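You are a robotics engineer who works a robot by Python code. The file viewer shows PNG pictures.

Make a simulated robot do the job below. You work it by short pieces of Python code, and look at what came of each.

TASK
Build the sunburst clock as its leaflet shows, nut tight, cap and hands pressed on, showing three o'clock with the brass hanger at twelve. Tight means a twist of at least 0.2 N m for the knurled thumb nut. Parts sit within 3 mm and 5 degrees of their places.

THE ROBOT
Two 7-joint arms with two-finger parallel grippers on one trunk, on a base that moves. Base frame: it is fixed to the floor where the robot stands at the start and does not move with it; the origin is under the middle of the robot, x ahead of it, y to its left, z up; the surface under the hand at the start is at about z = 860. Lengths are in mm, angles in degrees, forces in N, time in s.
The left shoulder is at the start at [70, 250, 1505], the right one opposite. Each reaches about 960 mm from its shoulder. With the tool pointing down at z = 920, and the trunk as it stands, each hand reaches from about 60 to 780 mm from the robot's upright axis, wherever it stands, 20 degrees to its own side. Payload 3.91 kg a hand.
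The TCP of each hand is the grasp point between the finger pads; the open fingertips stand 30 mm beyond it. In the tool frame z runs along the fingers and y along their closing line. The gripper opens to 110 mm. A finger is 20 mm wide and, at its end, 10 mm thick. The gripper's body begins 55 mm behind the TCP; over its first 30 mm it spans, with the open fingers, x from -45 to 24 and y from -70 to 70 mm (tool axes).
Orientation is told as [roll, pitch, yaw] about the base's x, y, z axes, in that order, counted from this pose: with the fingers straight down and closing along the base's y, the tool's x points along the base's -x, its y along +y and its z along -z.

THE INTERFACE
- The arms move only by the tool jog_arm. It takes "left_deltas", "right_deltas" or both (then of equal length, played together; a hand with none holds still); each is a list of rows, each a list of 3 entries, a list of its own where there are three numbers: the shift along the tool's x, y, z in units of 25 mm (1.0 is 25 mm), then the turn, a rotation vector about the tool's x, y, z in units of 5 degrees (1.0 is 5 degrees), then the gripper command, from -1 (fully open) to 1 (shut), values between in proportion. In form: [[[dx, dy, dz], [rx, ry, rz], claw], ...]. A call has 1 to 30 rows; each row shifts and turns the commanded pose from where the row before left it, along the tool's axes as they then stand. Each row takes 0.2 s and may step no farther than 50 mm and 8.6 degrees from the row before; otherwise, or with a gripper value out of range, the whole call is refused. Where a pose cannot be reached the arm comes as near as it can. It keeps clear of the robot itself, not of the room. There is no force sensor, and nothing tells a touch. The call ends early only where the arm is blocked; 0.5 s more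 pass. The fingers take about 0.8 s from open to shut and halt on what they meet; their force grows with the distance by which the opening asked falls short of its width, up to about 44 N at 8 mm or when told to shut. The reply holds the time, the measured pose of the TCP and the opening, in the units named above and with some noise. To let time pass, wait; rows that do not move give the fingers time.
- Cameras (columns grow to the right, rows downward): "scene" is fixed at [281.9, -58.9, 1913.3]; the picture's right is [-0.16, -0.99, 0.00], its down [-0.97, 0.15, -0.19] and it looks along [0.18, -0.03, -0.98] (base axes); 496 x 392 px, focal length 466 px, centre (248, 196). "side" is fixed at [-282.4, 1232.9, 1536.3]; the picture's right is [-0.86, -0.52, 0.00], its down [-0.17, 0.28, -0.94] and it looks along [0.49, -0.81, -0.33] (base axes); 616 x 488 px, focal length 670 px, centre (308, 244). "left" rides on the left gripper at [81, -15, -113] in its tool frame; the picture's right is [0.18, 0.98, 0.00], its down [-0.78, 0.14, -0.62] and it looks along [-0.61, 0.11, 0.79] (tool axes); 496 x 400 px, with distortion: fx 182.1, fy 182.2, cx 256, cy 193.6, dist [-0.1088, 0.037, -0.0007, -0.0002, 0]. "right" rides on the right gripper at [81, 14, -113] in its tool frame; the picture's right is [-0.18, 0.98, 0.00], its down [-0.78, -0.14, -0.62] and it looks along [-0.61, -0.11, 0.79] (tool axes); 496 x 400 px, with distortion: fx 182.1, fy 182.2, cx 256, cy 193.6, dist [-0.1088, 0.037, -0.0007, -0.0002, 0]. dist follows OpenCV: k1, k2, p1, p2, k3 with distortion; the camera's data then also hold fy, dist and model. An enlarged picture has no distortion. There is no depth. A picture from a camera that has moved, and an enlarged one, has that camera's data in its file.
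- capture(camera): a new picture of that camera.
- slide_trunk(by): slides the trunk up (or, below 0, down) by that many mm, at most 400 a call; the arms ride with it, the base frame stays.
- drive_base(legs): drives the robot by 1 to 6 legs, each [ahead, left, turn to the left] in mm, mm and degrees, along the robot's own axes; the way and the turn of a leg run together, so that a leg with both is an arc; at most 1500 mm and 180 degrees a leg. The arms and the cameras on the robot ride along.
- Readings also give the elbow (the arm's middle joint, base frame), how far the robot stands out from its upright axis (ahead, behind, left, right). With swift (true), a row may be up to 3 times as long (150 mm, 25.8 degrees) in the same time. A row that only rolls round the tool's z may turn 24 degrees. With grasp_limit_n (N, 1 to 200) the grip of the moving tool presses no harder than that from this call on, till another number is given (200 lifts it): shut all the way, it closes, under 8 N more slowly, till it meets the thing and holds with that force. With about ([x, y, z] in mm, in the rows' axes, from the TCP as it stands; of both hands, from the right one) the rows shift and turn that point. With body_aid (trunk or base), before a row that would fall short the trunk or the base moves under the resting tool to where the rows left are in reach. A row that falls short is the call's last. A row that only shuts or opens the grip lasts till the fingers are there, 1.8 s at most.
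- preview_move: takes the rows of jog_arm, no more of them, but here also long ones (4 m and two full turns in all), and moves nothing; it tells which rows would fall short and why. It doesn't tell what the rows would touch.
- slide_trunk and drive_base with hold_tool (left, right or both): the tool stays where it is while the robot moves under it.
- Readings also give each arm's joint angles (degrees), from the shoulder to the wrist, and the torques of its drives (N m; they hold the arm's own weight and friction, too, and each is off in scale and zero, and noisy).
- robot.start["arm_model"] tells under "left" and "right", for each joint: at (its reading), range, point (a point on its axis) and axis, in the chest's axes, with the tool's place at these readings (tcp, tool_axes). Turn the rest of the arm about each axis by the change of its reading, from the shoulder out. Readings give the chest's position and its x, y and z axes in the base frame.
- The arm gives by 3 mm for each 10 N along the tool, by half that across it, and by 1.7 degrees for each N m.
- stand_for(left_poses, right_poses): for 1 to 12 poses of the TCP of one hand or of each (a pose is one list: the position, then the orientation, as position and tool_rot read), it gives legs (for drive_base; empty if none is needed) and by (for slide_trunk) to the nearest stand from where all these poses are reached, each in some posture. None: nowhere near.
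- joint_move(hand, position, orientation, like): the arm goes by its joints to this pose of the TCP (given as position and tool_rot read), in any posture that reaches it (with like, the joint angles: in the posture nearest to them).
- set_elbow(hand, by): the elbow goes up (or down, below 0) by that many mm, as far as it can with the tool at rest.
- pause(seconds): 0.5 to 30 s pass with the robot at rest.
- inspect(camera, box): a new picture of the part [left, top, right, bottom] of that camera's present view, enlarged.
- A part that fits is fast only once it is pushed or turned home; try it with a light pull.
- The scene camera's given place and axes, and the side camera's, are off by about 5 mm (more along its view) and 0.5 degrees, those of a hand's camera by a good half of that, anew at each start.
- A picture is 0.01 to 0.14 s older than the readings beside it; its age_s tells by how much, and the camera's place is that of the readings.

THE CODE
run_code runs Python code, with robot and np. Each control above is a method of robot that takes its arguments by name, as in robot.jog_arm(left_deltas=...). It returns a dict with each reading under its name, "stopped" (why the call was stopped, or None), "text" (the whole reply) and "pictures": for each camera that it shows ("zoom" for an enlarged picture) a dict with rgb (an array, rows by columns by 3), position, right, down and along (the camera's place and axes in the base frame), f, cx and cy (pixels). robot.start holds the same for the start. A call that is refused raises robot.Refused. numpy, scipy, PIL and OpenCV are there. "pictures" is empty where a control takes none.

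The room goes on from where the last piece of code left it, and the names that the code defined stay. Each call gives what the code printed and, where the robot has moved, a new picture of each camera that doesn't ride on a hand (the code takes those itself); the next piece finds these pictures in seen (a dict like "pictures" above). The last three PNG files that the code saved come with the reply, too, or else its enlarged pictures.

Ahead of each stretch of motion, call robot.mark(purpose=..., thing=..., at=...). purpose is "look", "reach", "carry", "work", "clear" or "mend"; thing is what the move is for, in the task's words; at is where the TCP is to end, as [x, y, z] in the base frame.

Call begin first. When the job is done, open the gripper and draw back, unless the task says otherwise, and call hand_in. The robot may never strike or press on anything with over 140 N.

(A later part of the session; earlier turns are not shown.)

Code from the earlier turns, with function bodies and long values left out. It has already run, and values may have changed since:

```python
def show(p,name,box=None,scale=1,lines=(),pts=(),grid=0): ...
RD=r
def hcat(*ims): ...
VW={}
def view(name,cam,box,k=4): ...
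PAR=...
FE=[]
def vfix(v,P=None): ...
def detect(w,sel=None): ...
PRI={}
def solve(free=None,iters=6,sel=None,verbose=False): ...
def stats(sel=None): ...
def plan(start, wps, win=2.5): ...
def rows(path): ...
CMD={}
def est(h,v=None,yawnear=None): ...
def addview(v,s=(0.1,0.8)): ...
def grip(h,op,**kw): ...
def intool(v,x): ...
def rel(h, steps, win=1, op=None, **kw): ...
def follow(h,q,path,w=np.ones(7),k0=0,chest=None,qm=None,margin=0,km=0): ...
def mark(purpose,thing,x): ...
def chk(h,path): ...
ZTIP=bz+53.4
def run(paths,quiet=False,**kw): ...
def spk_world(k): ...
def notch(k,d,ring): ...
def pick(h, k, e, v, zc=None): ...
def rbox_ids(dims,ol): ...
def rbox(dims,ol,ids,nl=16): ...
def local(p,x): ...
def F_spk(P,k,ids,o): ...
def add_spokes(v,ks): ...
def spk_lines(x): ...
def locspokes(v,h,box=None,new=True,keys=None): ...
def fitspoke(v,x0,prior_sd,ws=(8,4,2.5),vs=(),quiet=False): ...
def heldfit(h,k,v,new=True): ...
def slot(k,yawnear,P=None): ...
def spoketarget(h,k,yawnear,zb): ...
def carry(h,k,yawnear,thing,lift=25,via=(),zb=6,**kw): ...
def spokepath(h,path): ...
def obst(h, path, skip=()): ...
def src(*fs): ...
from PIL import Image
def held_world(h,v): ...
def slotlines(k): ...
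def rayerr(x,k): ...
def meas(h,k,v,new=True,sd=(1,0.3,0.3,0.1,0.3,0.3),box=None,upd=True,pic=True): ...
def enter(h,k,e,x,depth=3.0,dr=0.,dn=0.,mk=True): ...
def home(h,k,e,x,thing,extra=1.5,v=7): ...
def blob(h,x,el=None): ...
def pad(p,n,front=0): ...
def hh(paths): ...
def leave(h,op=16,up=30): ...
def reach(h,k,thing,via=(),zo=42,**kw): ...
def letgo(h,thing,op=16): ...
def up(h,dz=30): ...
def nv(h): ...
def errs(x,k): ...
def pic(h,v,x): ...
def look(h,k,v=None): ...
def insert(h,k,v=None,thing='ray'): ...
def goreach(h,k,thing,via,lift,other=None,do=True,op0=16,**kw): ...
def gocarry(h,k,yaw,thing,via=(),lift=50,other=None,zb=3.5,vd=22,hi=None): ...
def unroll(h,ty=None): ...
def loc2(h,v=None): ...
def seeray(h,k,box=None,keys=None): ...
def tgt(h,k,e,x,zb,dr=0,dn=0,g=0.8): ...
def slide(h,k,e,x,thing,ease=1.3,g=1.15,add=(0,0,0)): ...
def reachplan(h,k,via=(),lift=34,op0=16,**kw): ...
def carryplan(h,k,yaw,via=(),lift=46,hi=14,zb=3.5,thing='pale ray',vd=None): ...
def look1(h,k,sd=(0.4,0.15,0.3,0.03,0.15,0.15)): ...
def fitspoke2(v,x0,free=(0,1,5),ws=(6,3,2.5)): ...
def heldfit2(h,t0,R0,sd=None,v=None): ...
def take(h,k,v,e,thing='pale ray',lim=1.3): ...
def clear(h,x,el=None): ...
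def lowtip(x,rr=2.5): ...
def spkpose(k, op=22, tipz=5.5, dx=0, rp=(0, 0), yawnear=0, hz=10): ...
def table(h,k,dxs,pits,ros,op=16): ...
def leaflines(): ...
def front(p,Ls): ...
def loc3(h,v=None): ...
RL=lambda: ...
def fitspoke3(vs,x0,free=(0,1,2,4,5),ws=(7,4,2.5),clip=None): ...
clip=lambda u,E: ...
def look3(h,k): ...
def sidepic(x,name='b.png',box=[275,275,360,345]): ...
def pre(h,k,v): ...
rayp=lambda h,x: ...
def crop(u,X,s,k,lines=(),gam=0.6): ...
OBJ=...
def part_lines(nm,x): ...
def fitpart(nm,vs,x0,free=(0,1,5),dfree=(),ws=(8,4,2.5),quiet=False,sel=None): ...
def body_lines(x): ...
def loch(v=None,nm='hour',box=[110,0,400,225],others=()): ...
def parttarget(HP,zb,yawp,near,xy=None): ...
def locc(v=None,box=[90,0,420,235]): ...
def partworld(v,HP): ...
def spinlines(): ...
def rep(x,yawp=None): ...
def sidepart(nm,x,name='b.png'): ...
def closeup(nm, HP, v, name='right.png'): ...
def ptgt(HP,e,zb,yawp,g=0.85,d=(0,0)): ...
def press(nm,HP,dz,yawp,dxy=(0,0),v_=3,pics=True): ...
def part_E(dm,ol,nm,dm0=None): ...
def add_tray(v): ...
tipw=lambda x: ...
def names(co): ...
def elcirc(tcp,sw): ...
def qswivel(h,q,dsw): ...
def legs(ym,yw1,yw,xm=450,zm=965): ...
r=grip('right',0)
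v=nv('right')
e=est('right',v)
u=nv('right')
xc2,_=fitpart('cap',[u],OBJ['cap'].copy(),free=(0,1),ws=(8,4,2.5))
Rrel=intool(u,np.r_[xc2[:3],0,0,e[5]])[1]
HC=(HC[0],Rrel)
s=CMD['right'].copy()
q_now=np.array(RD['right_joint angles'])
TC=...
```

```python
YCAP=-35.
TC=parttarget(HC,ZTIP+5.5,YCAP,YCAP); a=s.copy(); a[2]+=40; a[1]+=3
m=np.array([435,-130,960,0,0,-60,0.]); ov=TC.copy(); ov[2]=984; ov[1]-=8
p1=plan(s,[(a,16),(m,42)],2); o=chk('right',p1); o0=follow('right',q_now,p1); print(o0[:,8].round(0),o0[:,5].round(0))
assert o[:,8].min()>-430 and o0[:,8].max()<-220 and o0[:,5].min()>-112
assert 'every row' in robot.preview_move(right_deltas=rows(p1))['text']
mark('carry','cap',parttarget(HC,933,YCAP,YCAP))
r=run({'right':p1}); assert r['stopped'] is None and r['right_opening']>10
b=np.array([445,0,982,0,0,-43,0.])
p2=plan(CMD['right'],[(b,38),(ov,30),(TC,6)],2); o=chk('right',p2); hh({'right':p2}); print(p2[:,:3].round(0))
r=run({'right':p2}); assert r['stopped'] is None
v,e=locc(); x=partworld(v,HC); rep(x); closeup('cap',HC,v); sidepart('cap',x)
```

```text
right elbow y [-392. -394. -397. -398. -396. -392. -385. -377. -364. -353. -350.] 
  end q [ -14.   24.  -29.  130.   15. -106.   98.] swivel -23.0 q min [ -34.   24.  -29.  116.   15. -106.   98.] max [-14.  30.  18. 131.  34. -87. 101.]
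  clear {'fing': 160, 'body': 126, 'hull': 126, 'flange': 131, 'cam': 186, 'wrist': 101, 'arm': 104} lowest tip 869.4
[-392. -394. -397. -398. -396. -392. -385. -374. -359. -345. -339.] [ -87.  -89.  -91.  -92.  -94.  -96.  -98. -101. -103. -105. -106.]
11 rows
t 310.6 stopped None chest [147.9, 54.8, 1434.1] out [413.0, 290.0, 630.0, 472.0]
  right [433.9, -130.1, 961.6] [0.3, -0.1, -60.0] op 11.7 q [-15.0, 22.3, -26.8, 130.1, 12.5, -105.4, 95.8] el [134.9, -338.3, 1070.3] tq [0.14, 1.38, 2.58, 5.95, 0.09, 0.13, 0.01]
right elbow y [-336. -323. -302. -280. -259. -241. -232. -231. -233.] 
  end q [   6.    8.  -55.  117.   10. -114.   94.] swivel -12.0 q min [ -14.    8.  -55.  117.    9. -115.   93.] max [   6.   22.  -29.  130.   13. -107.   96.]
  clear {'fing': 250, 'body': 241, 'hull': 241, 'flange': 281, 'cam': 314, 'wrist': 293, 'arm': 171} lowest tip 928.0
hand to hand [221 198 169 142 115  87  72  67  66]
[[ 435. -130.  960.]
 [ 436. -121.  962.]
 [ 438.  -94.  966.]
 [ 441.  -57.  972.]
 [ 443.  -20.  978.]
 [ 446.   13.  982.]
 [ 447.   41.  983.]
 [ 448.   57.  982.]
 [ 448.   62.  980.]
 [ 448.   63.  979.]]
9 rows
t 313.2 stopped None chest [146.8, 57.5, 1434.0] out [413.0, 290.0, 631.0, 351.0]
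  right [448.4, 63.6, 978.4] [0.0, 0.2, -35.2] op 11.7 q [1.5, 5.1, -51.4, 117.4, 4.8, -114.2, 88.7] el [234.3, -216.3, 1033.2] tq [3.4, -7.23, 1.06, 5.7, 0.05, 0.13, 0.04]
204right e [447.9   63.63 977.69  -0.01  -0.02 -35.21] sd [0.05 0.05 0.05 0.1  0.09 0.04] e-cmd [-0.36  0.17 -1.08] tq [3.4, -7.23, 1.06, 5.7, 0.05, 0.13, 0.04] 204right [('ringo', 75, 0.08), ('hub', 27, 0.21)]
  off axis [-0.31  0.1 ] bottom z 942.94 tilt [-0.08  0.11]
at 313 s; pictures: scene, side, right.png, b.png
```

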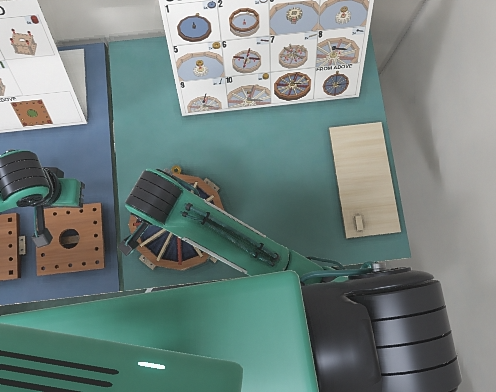

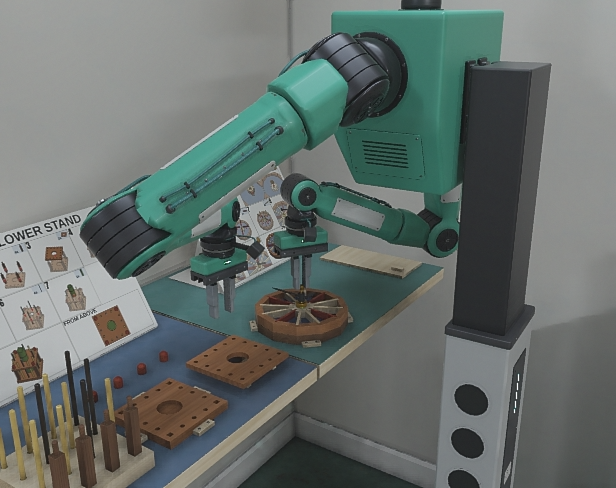

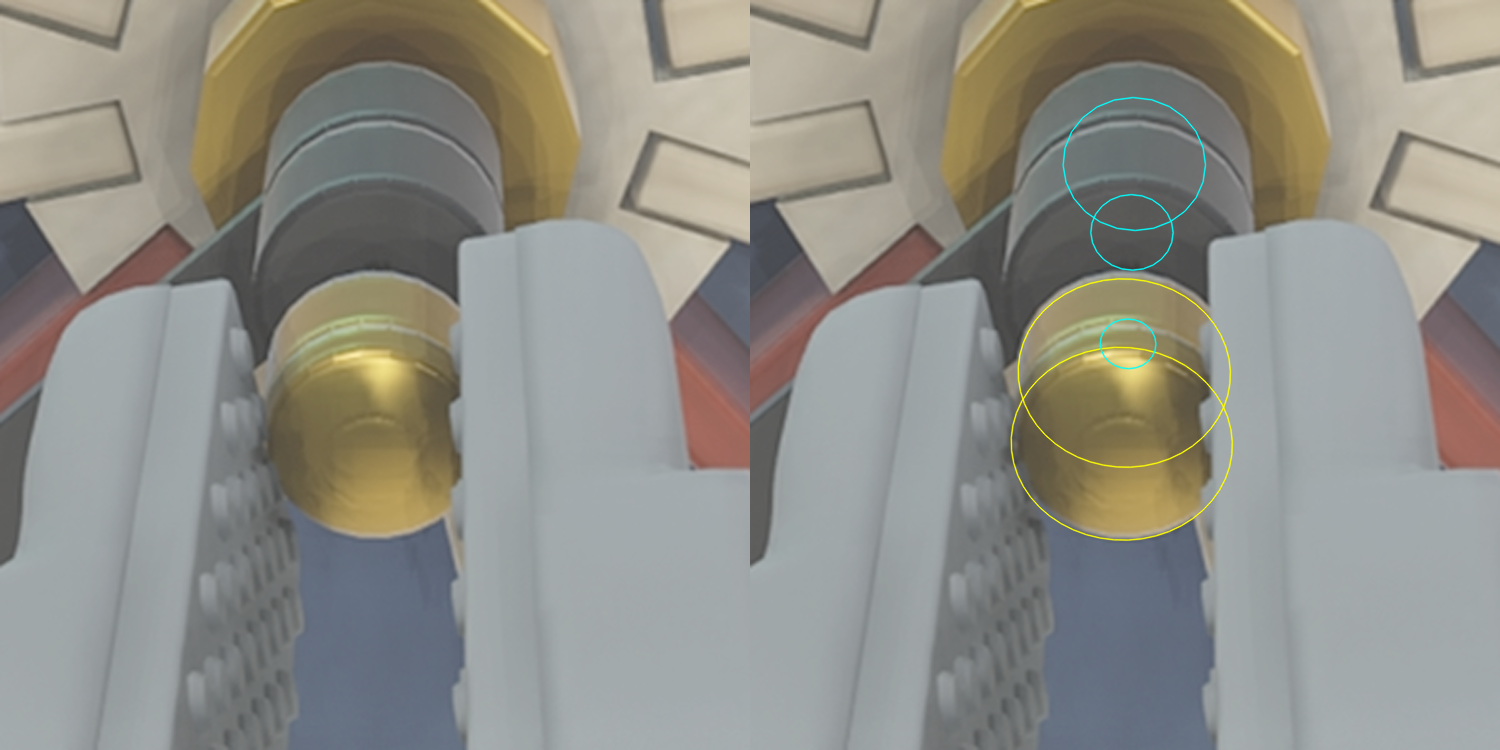

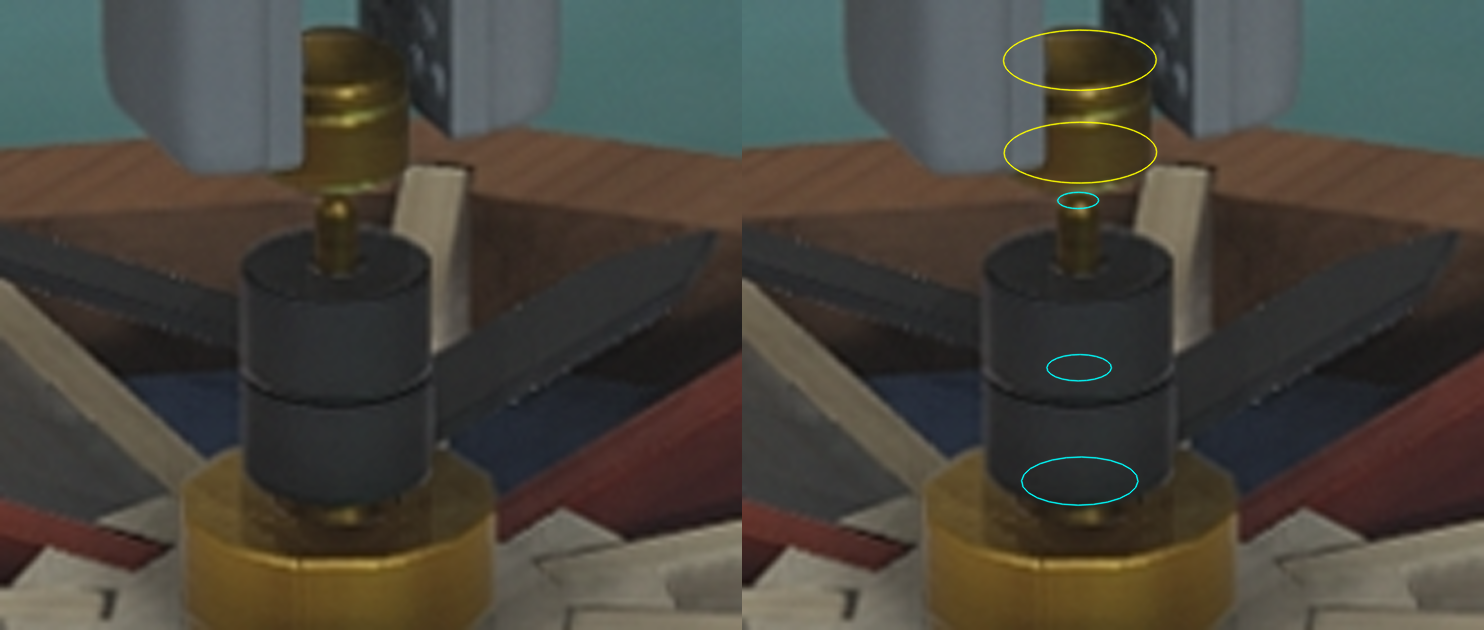

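```python
HC=(HC[0]+[0,0,0.7],HC[1]); Z0=(e-CMD['right'])[2]
v,e,x=press('cap',HC,-5.6,None,dxy=(0.1,-0.1),v_=2)
```

```text
207right e [448.65  62.7  974.52  -0.02  -0.07 -35.24] sd [0.05 0.05 0.05 0.09 0.09 0.04] e-cmd [ 0.29 -0.65  1.34] tq [2.92, -7.82, -0.02, 4.09, 0.14, 0.49, 0.06] 207right [('ringo', 75, 0.07), ('hub', 26, 0.24)]
  off axis [ 0.46 -0.85] bottom z 939.06 tilt [-0.11  0.15] 
  op 11.7 stopped None push N about 8.0
at 314 s; pictures: scene, side, right.png, b.png
```

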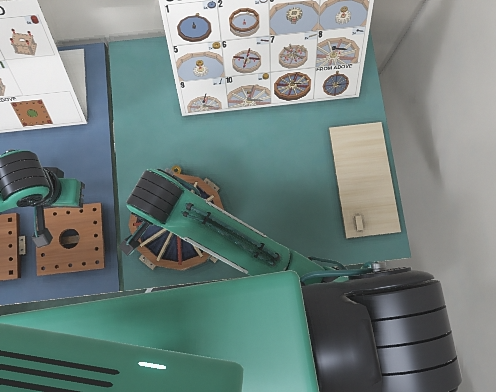

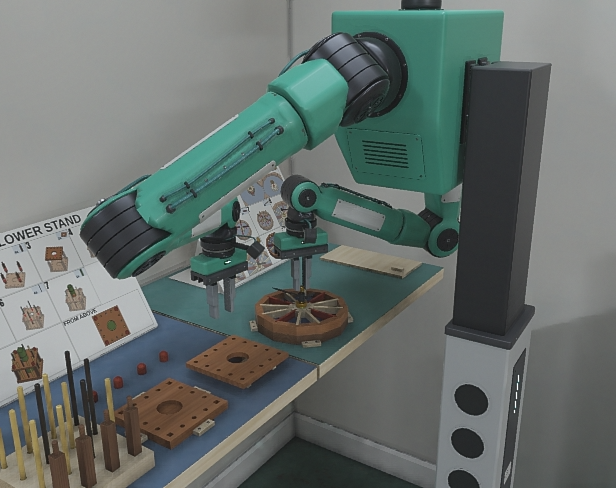

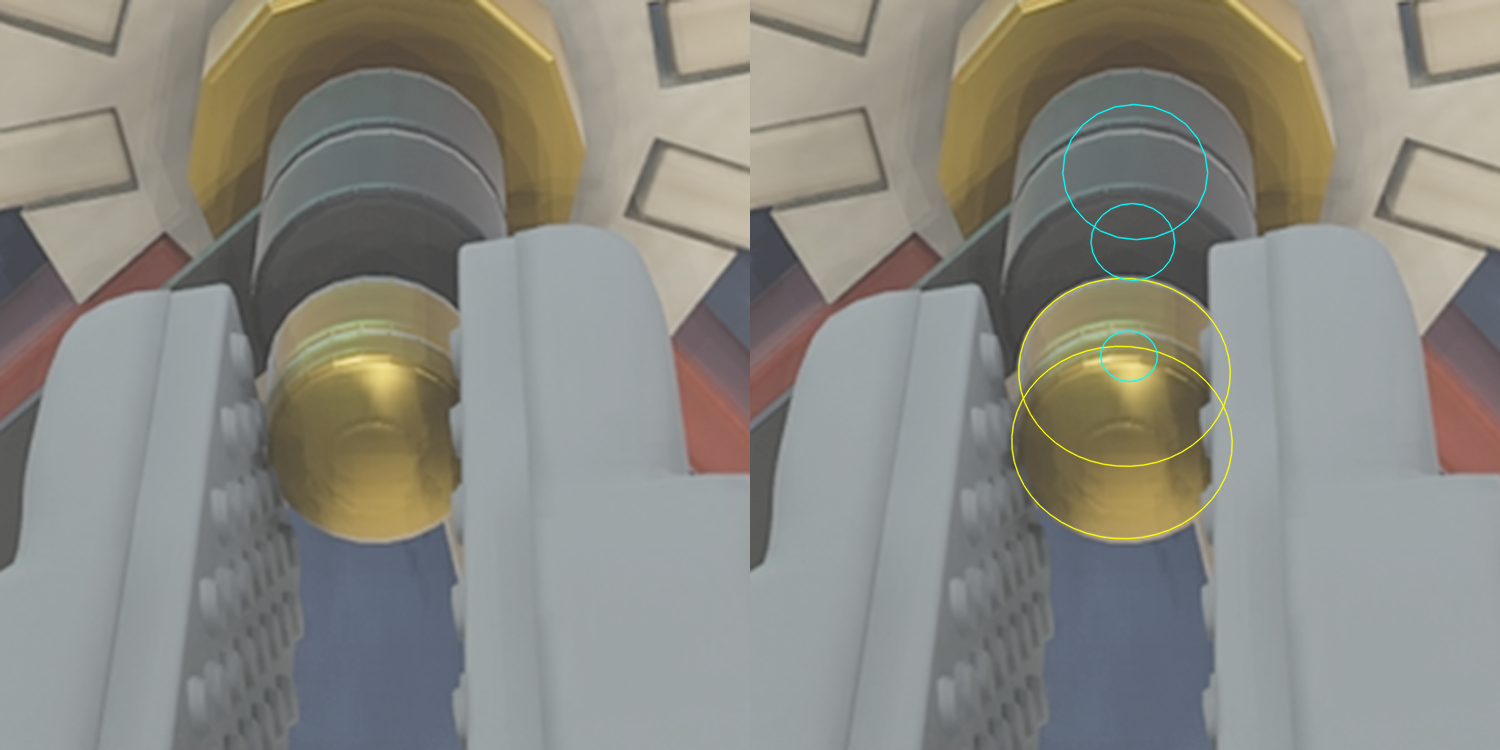

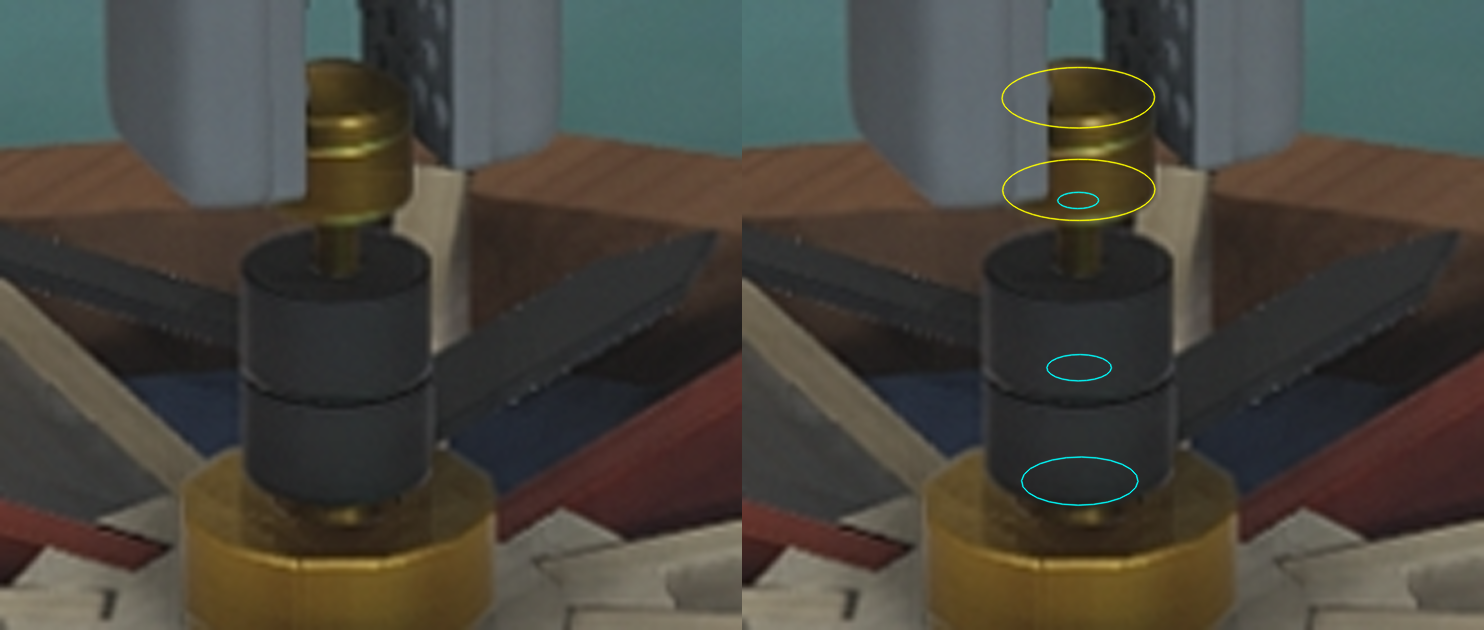

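```python
v,e,x=press('cap',HC,1.0,None,dxy=(-0.75,1.15),v_=1.2)
```

```text
210right e [448.12  64.14 973.8   -0.15  -0.07 -35.23] sd [0.05 0.05 0.05 0.09 0.09 0.04] e-cmd [ 0.51 -0.36 -0.38] tq [4.19, -9.72, 0.07, 5.94, 0.12, 0.46, 0.1] 210right [('ringo', 74, 0.1), ('hub', 25, 0.25)]
  off axis [-0.12  0.53] bottom z 938.34 tilt [-0.04  0.25] 
  op 11.7 stopped None push N about 2.3
at 315 s; pictures: scene, side, right.png, b.png
```

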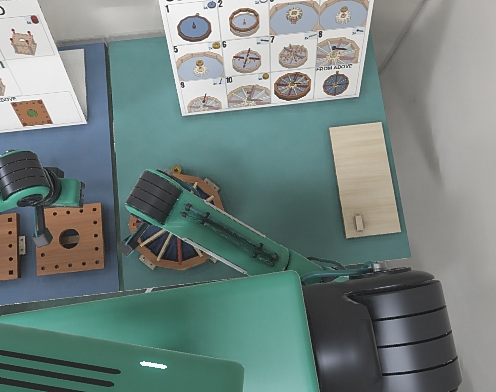

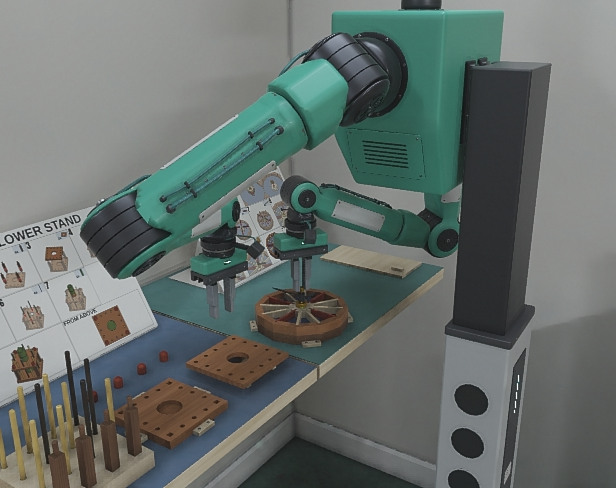

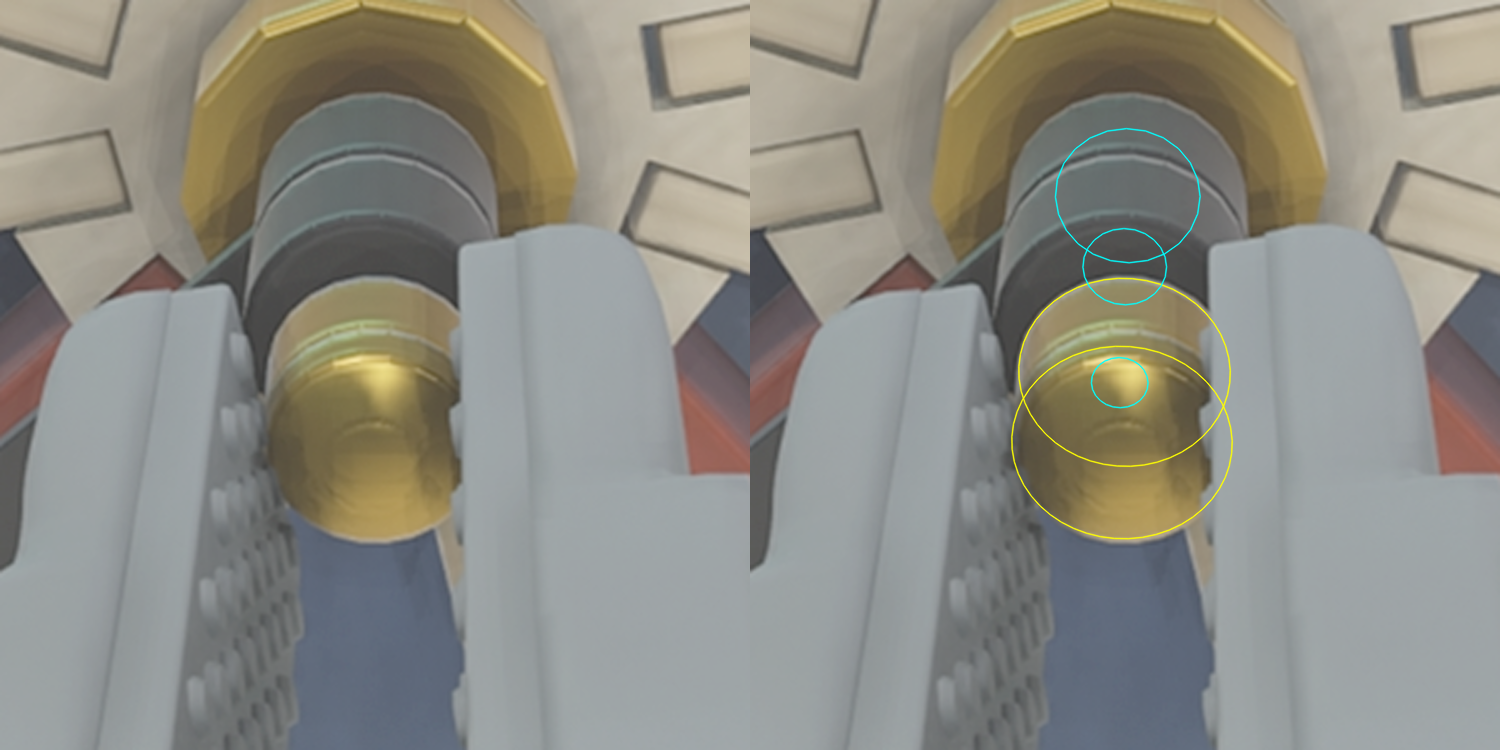

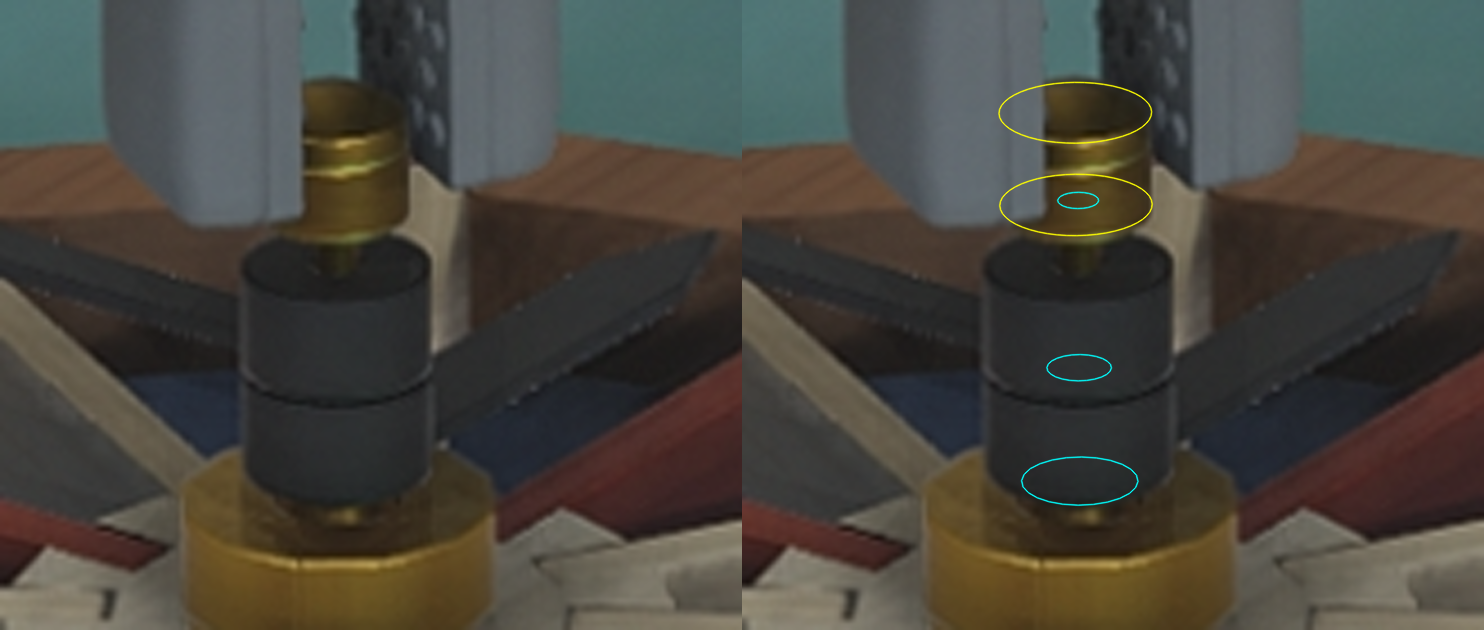

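```python
Z0=-0.6
mark('work','cap',parttarget(HC,933.5,YCAP,YCAP))
v,e,x=press('cap',HC,-7.0,None,dxy=(0.0,-0.2),v_=2.5)
```

```text
213right e [448.1   64.15 969.82  -0.07  -0.18 -35.21] sd [0.05 0.05 0.05 0.09 0.08 0.04] e-cmd [ 0.49 -0.15  2.64] tq [2.46, -7.46, 0.34, 2.65, 0.23, 1.17, 0.0] 213right [('ringo', 73, 0.07), ('hub', 26, 0.21)]
  off axis [-0.05  0.54] bottom z 934.36 tilt [-0.18  0.26] 
  op 11.7 stopped None push N about 10.7
at 316 s; pictures: scene, side, right.png, b.png
```

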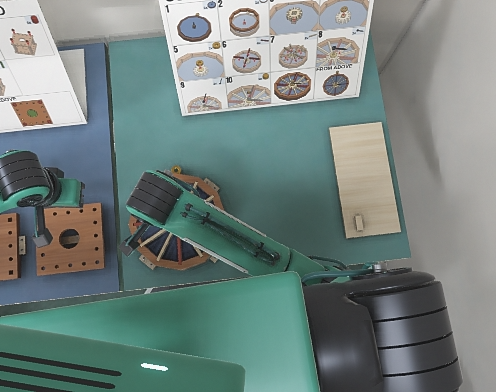

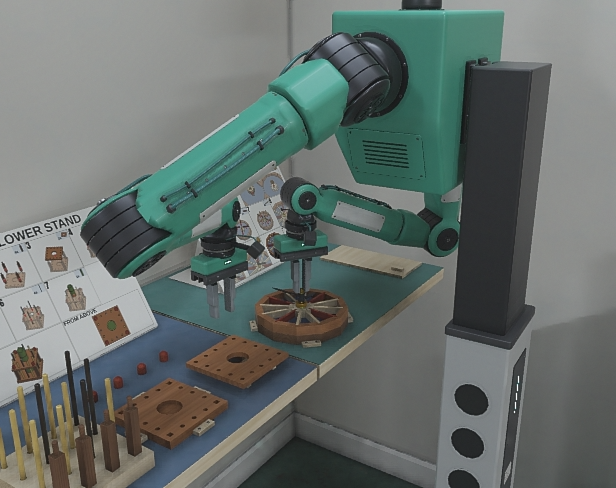

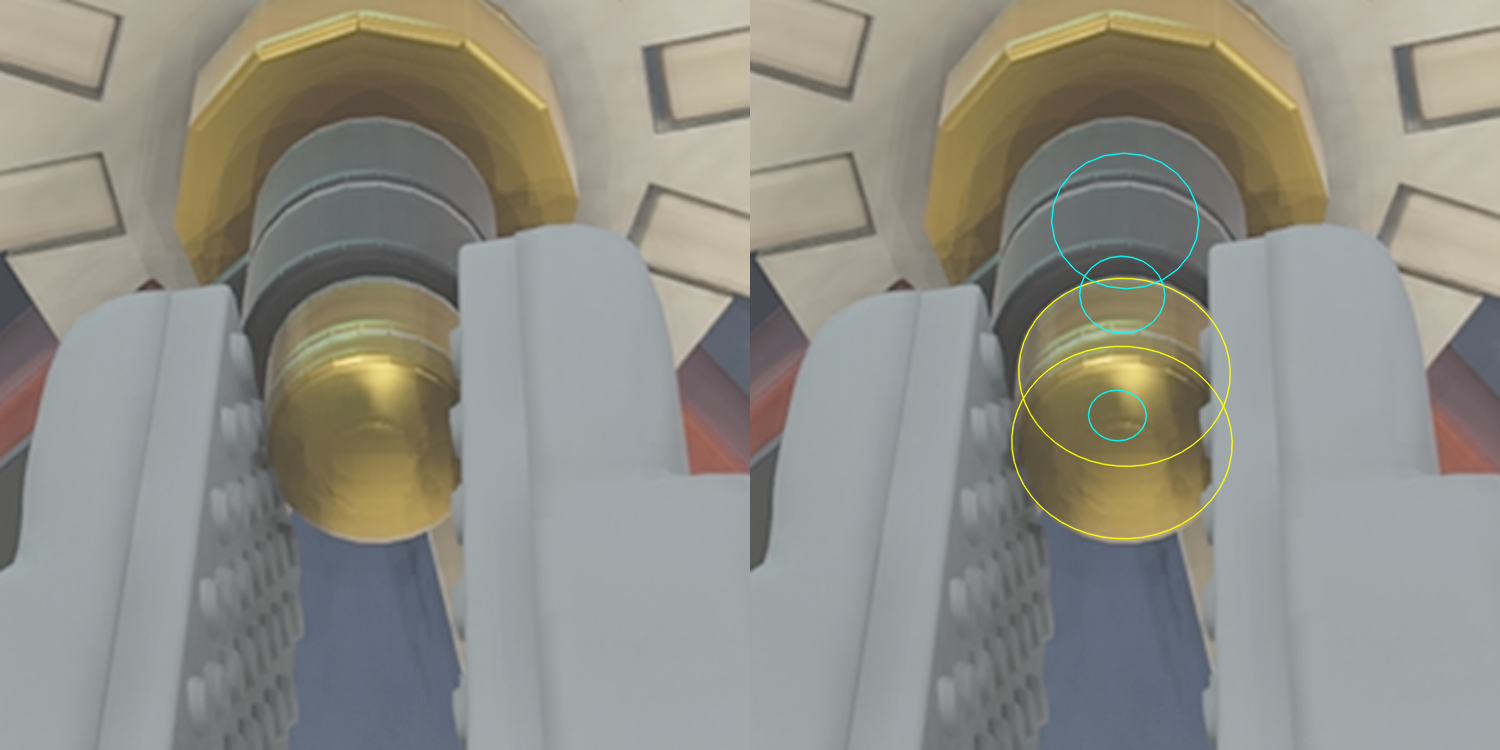

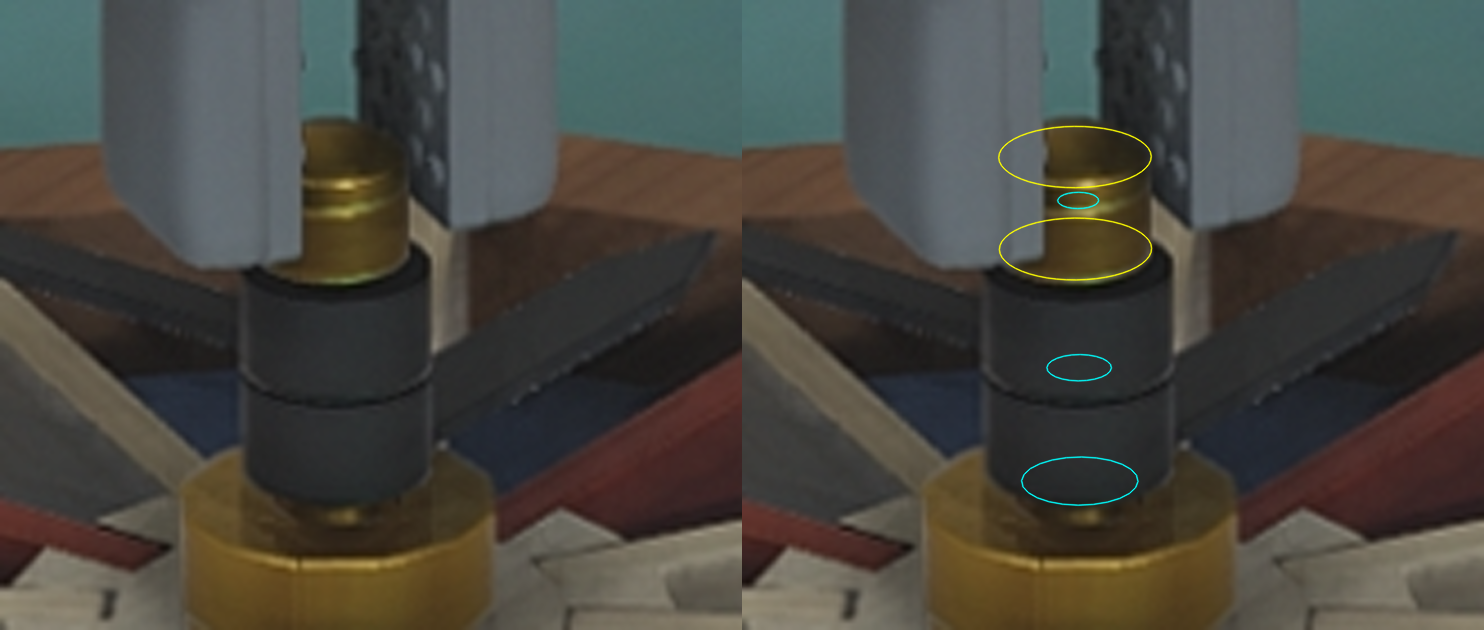

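```python
v,e,x=press('cap',HC,-4.2,None,v_=3)
```

```text
216right e [447.91  63.69 968.83  -0.    -0.13 -35.19] sd [0.05 0.05 0.05 0.08 0.08 0.04] e-cmd [ 0.3  -0.62  5.85] tq [1.65, -6.82, -0.42, 0.31, 0.22, 1.47, 0.08] 216right [('ringo', 74, 0.09), ('hub', 28, 0.18)]
  off axis [-0.24  0.13] bottom z 933.37 tilt [-0.18  0.17] 
  op 11.7 stopped None push N about 21.3
at 317 s; pictures: scene, side, right.png, b.png
```

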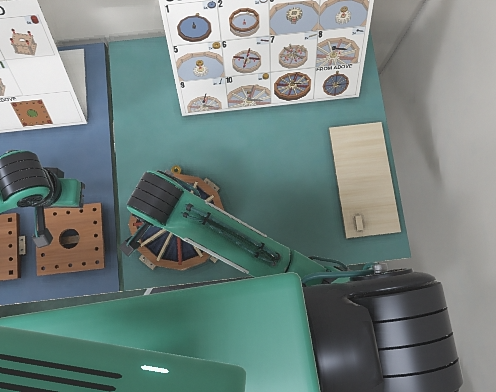

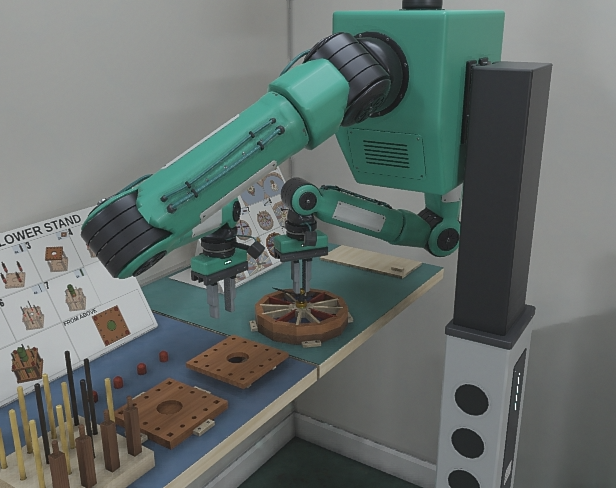

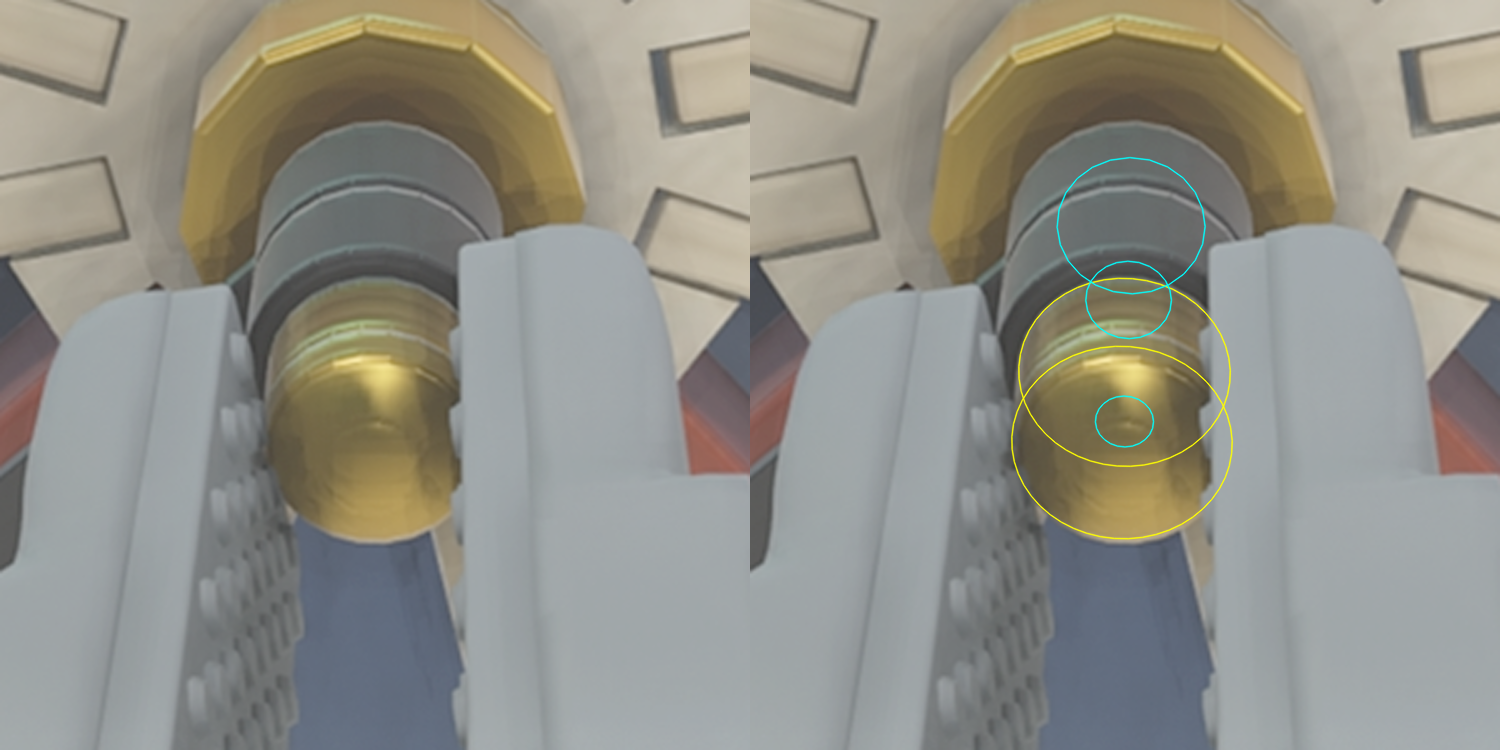

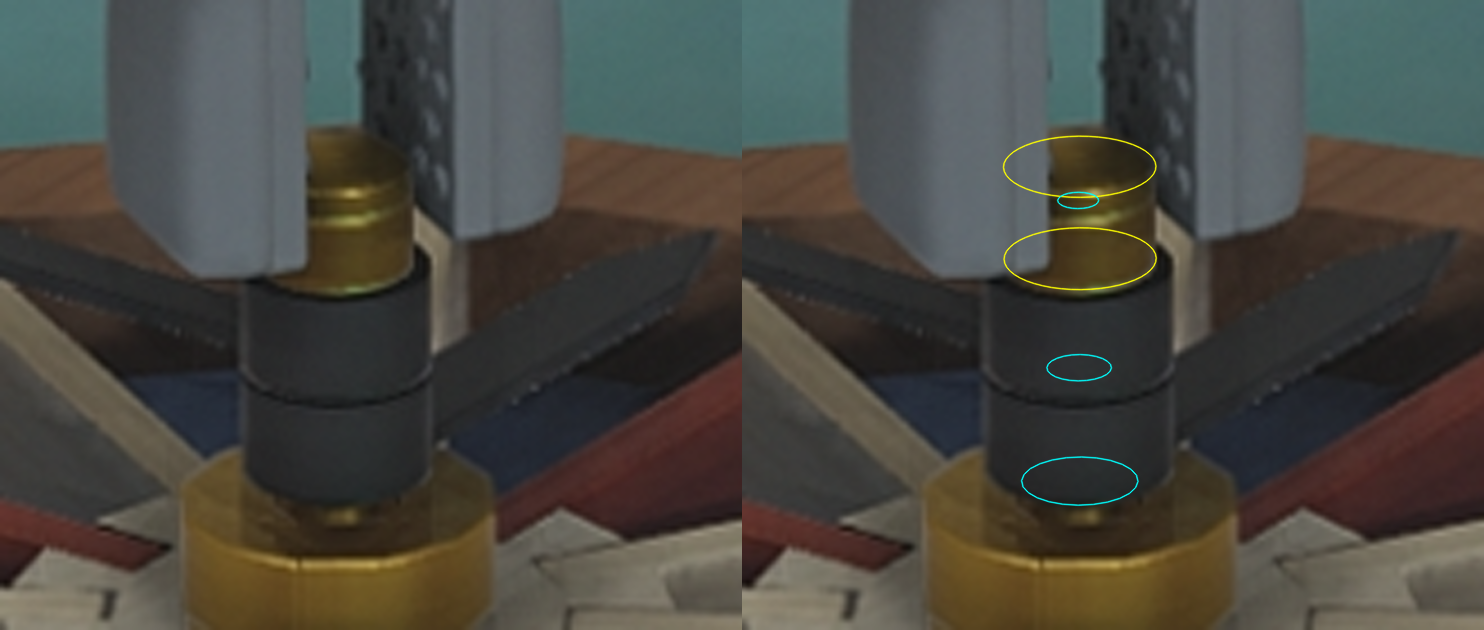

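```python
v,e,x=press('cap',HC,7.7,None,v_=4)
```

```text
219right e [447.87  63.6  968.83  -0.09  -0.14 -35.22] sd [0.05 0.05 0.05 0.08 0.08 0.04] e-cmd [ 0.26 -0.7  -1.85] tq [3.59, -9.94, -0.23, 7.38, 0.36, 0.48, 0.08] 219right [('ringo', 74, 0.09), ('hub', 28, 0.17)]
  off axis [-0.31 -0.01] bottom z 933.37 tilt [-0.14  0.25] 
  op 11.7 stopped None push N about -4.1
at 317 s; pictures: scene, side, right.png, b.png
```

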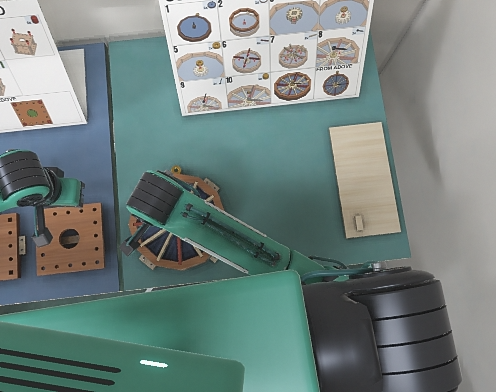

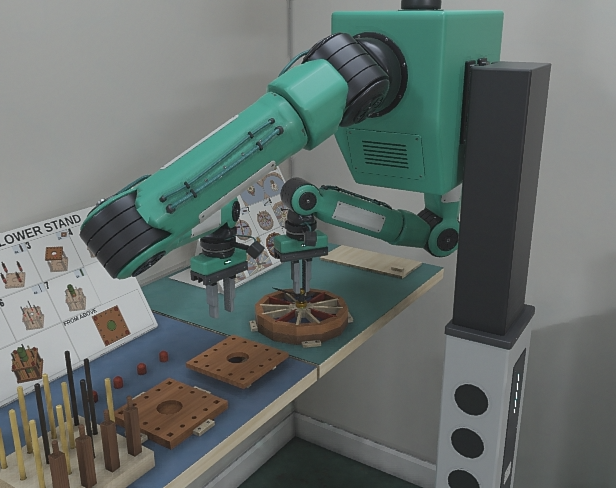

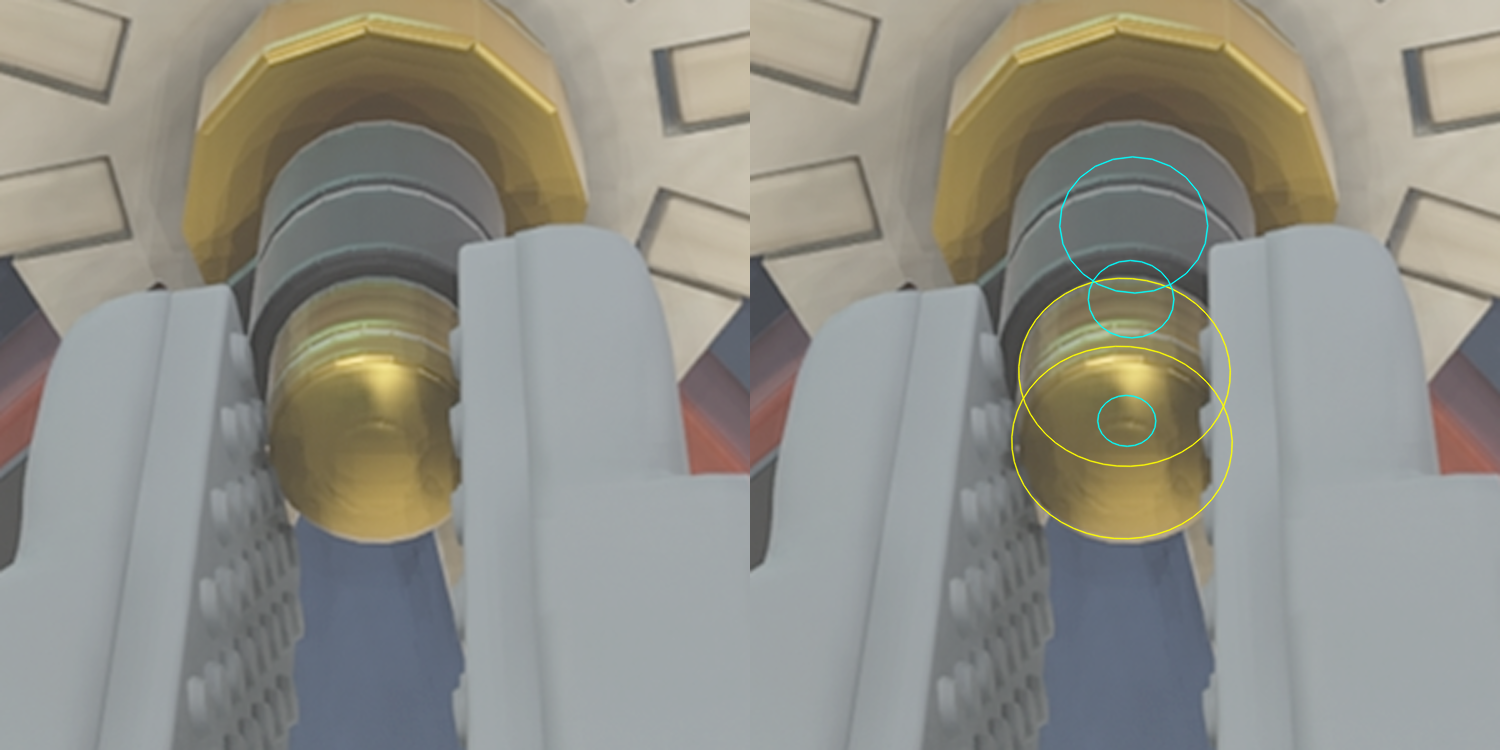

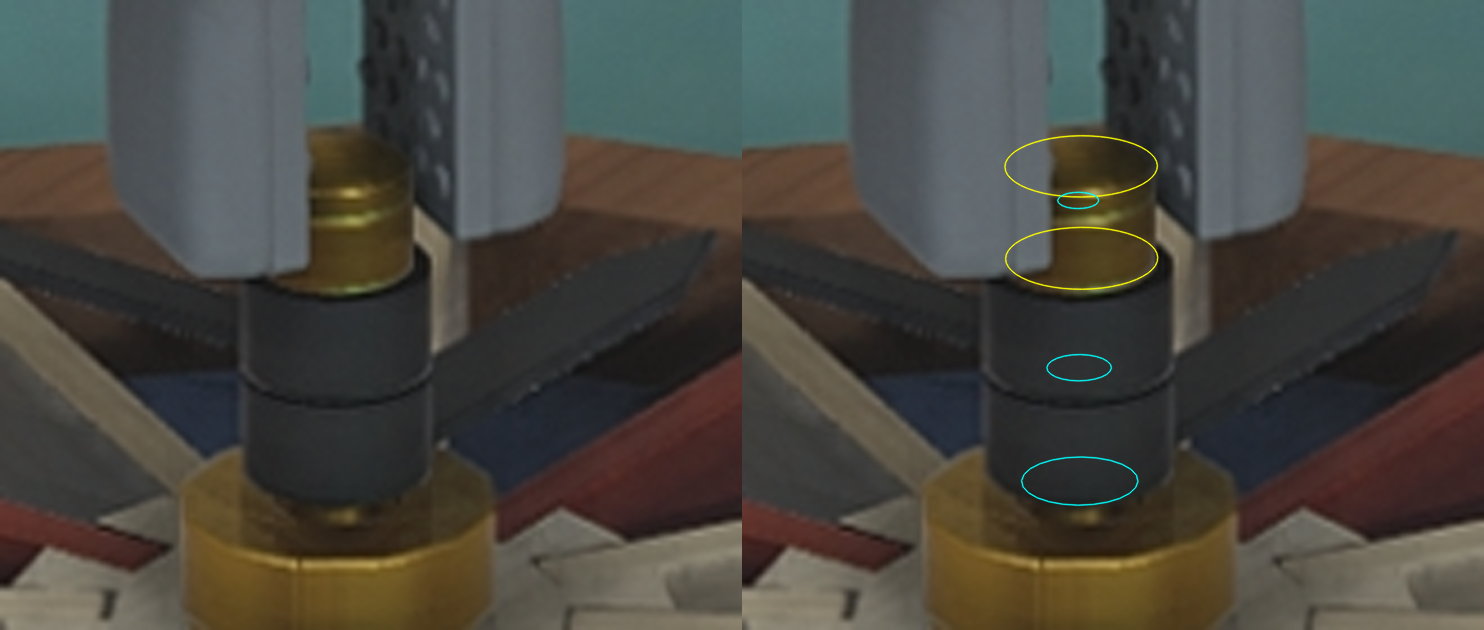

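```python
XC=x.copy()
r=grip('right',0) if False else None
mark('clear','cap',[450,-125,985])
r=grip('right',30); print(r['right_opening'])
s=CMD['right'].copy(); a=s.copy(); a[2]+=17; a[6]=40; b=a.copy(); b[1]-=30; b[2]+=1; b[6]=55
m=np.array([455,-125,985,0,0,s[5]-10,80.])
p1=plan(s,[(a,10),(b,25),(m,38)],2); o=chk('right',p1); print(p1[:,[0,1,2,6]].round(0))
print(robot.preview_move(right_deltas=rows(p1))['text'][:200])
assert o[:,8].min()>-440
r=run({'right':p1}); print(r['stopped'])
u=nv('scene'); view(u,'scene',[122,160,240,280],6); u2=nv('side'); view(u2,'side',[245,275,360,352],6)
Image.fromarray(hcat(show(vfix(u),None,None,1.0),show(vfix(u2),None,None,1.5))).save('b.png')
```

```text
29.8
right elbow y [-216. -216. -225. -249. -281. -315. -350. -377. -389.] 
  end q [  -4.   31.  -36.  131.   24. -107.   94.] swivel -34.0 q min [  -4.    6.  -52.  117.    6. -115.   89.] max [   3.   31.  -36.  131.   24. -107.   94.]
  clear {'fing': 215, 'body': 240, 'hull': 240, 'flange': 275, 'cam': 317, 'wrist': 287, 'arm': 120} lowest tip 938.7
[[ 448.   64.  971.   30.]
 [ 448.   64.  973.   31.]
 [ 448.   64.  981.   36.]
 [ 448.   53.  987.   45.]
 [ 448.   27.  988.   55.]
 [ 450.   -9.  988.   62.]
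 [ 451.  -47.  987.   68.]
 [ 453.  -86.  986.   74.]
 [ 455. -115.  985.   78.]
 [ 455. -125.  985.   80.]]
every row is in reach
9 rows
t 321.3 stopped None chest [148.0, 56.5, 1432.8] out [413.0, 290.0, 630.0, 510.0]
  right [452.8, -126.1, 987.0] [-0.2, -0.1, -44.7] op 79.7 q [-5.9, 28.1, -32.9, 131.3, 20.7, -109.0, 89.9] el [193.5, -371.9, 1075.5] tq [2.73, 1.91, 3.04, 4.83, -0.04, 0.11, 0.07]
None
at 321 s; pictures: scene, side, b.png
```

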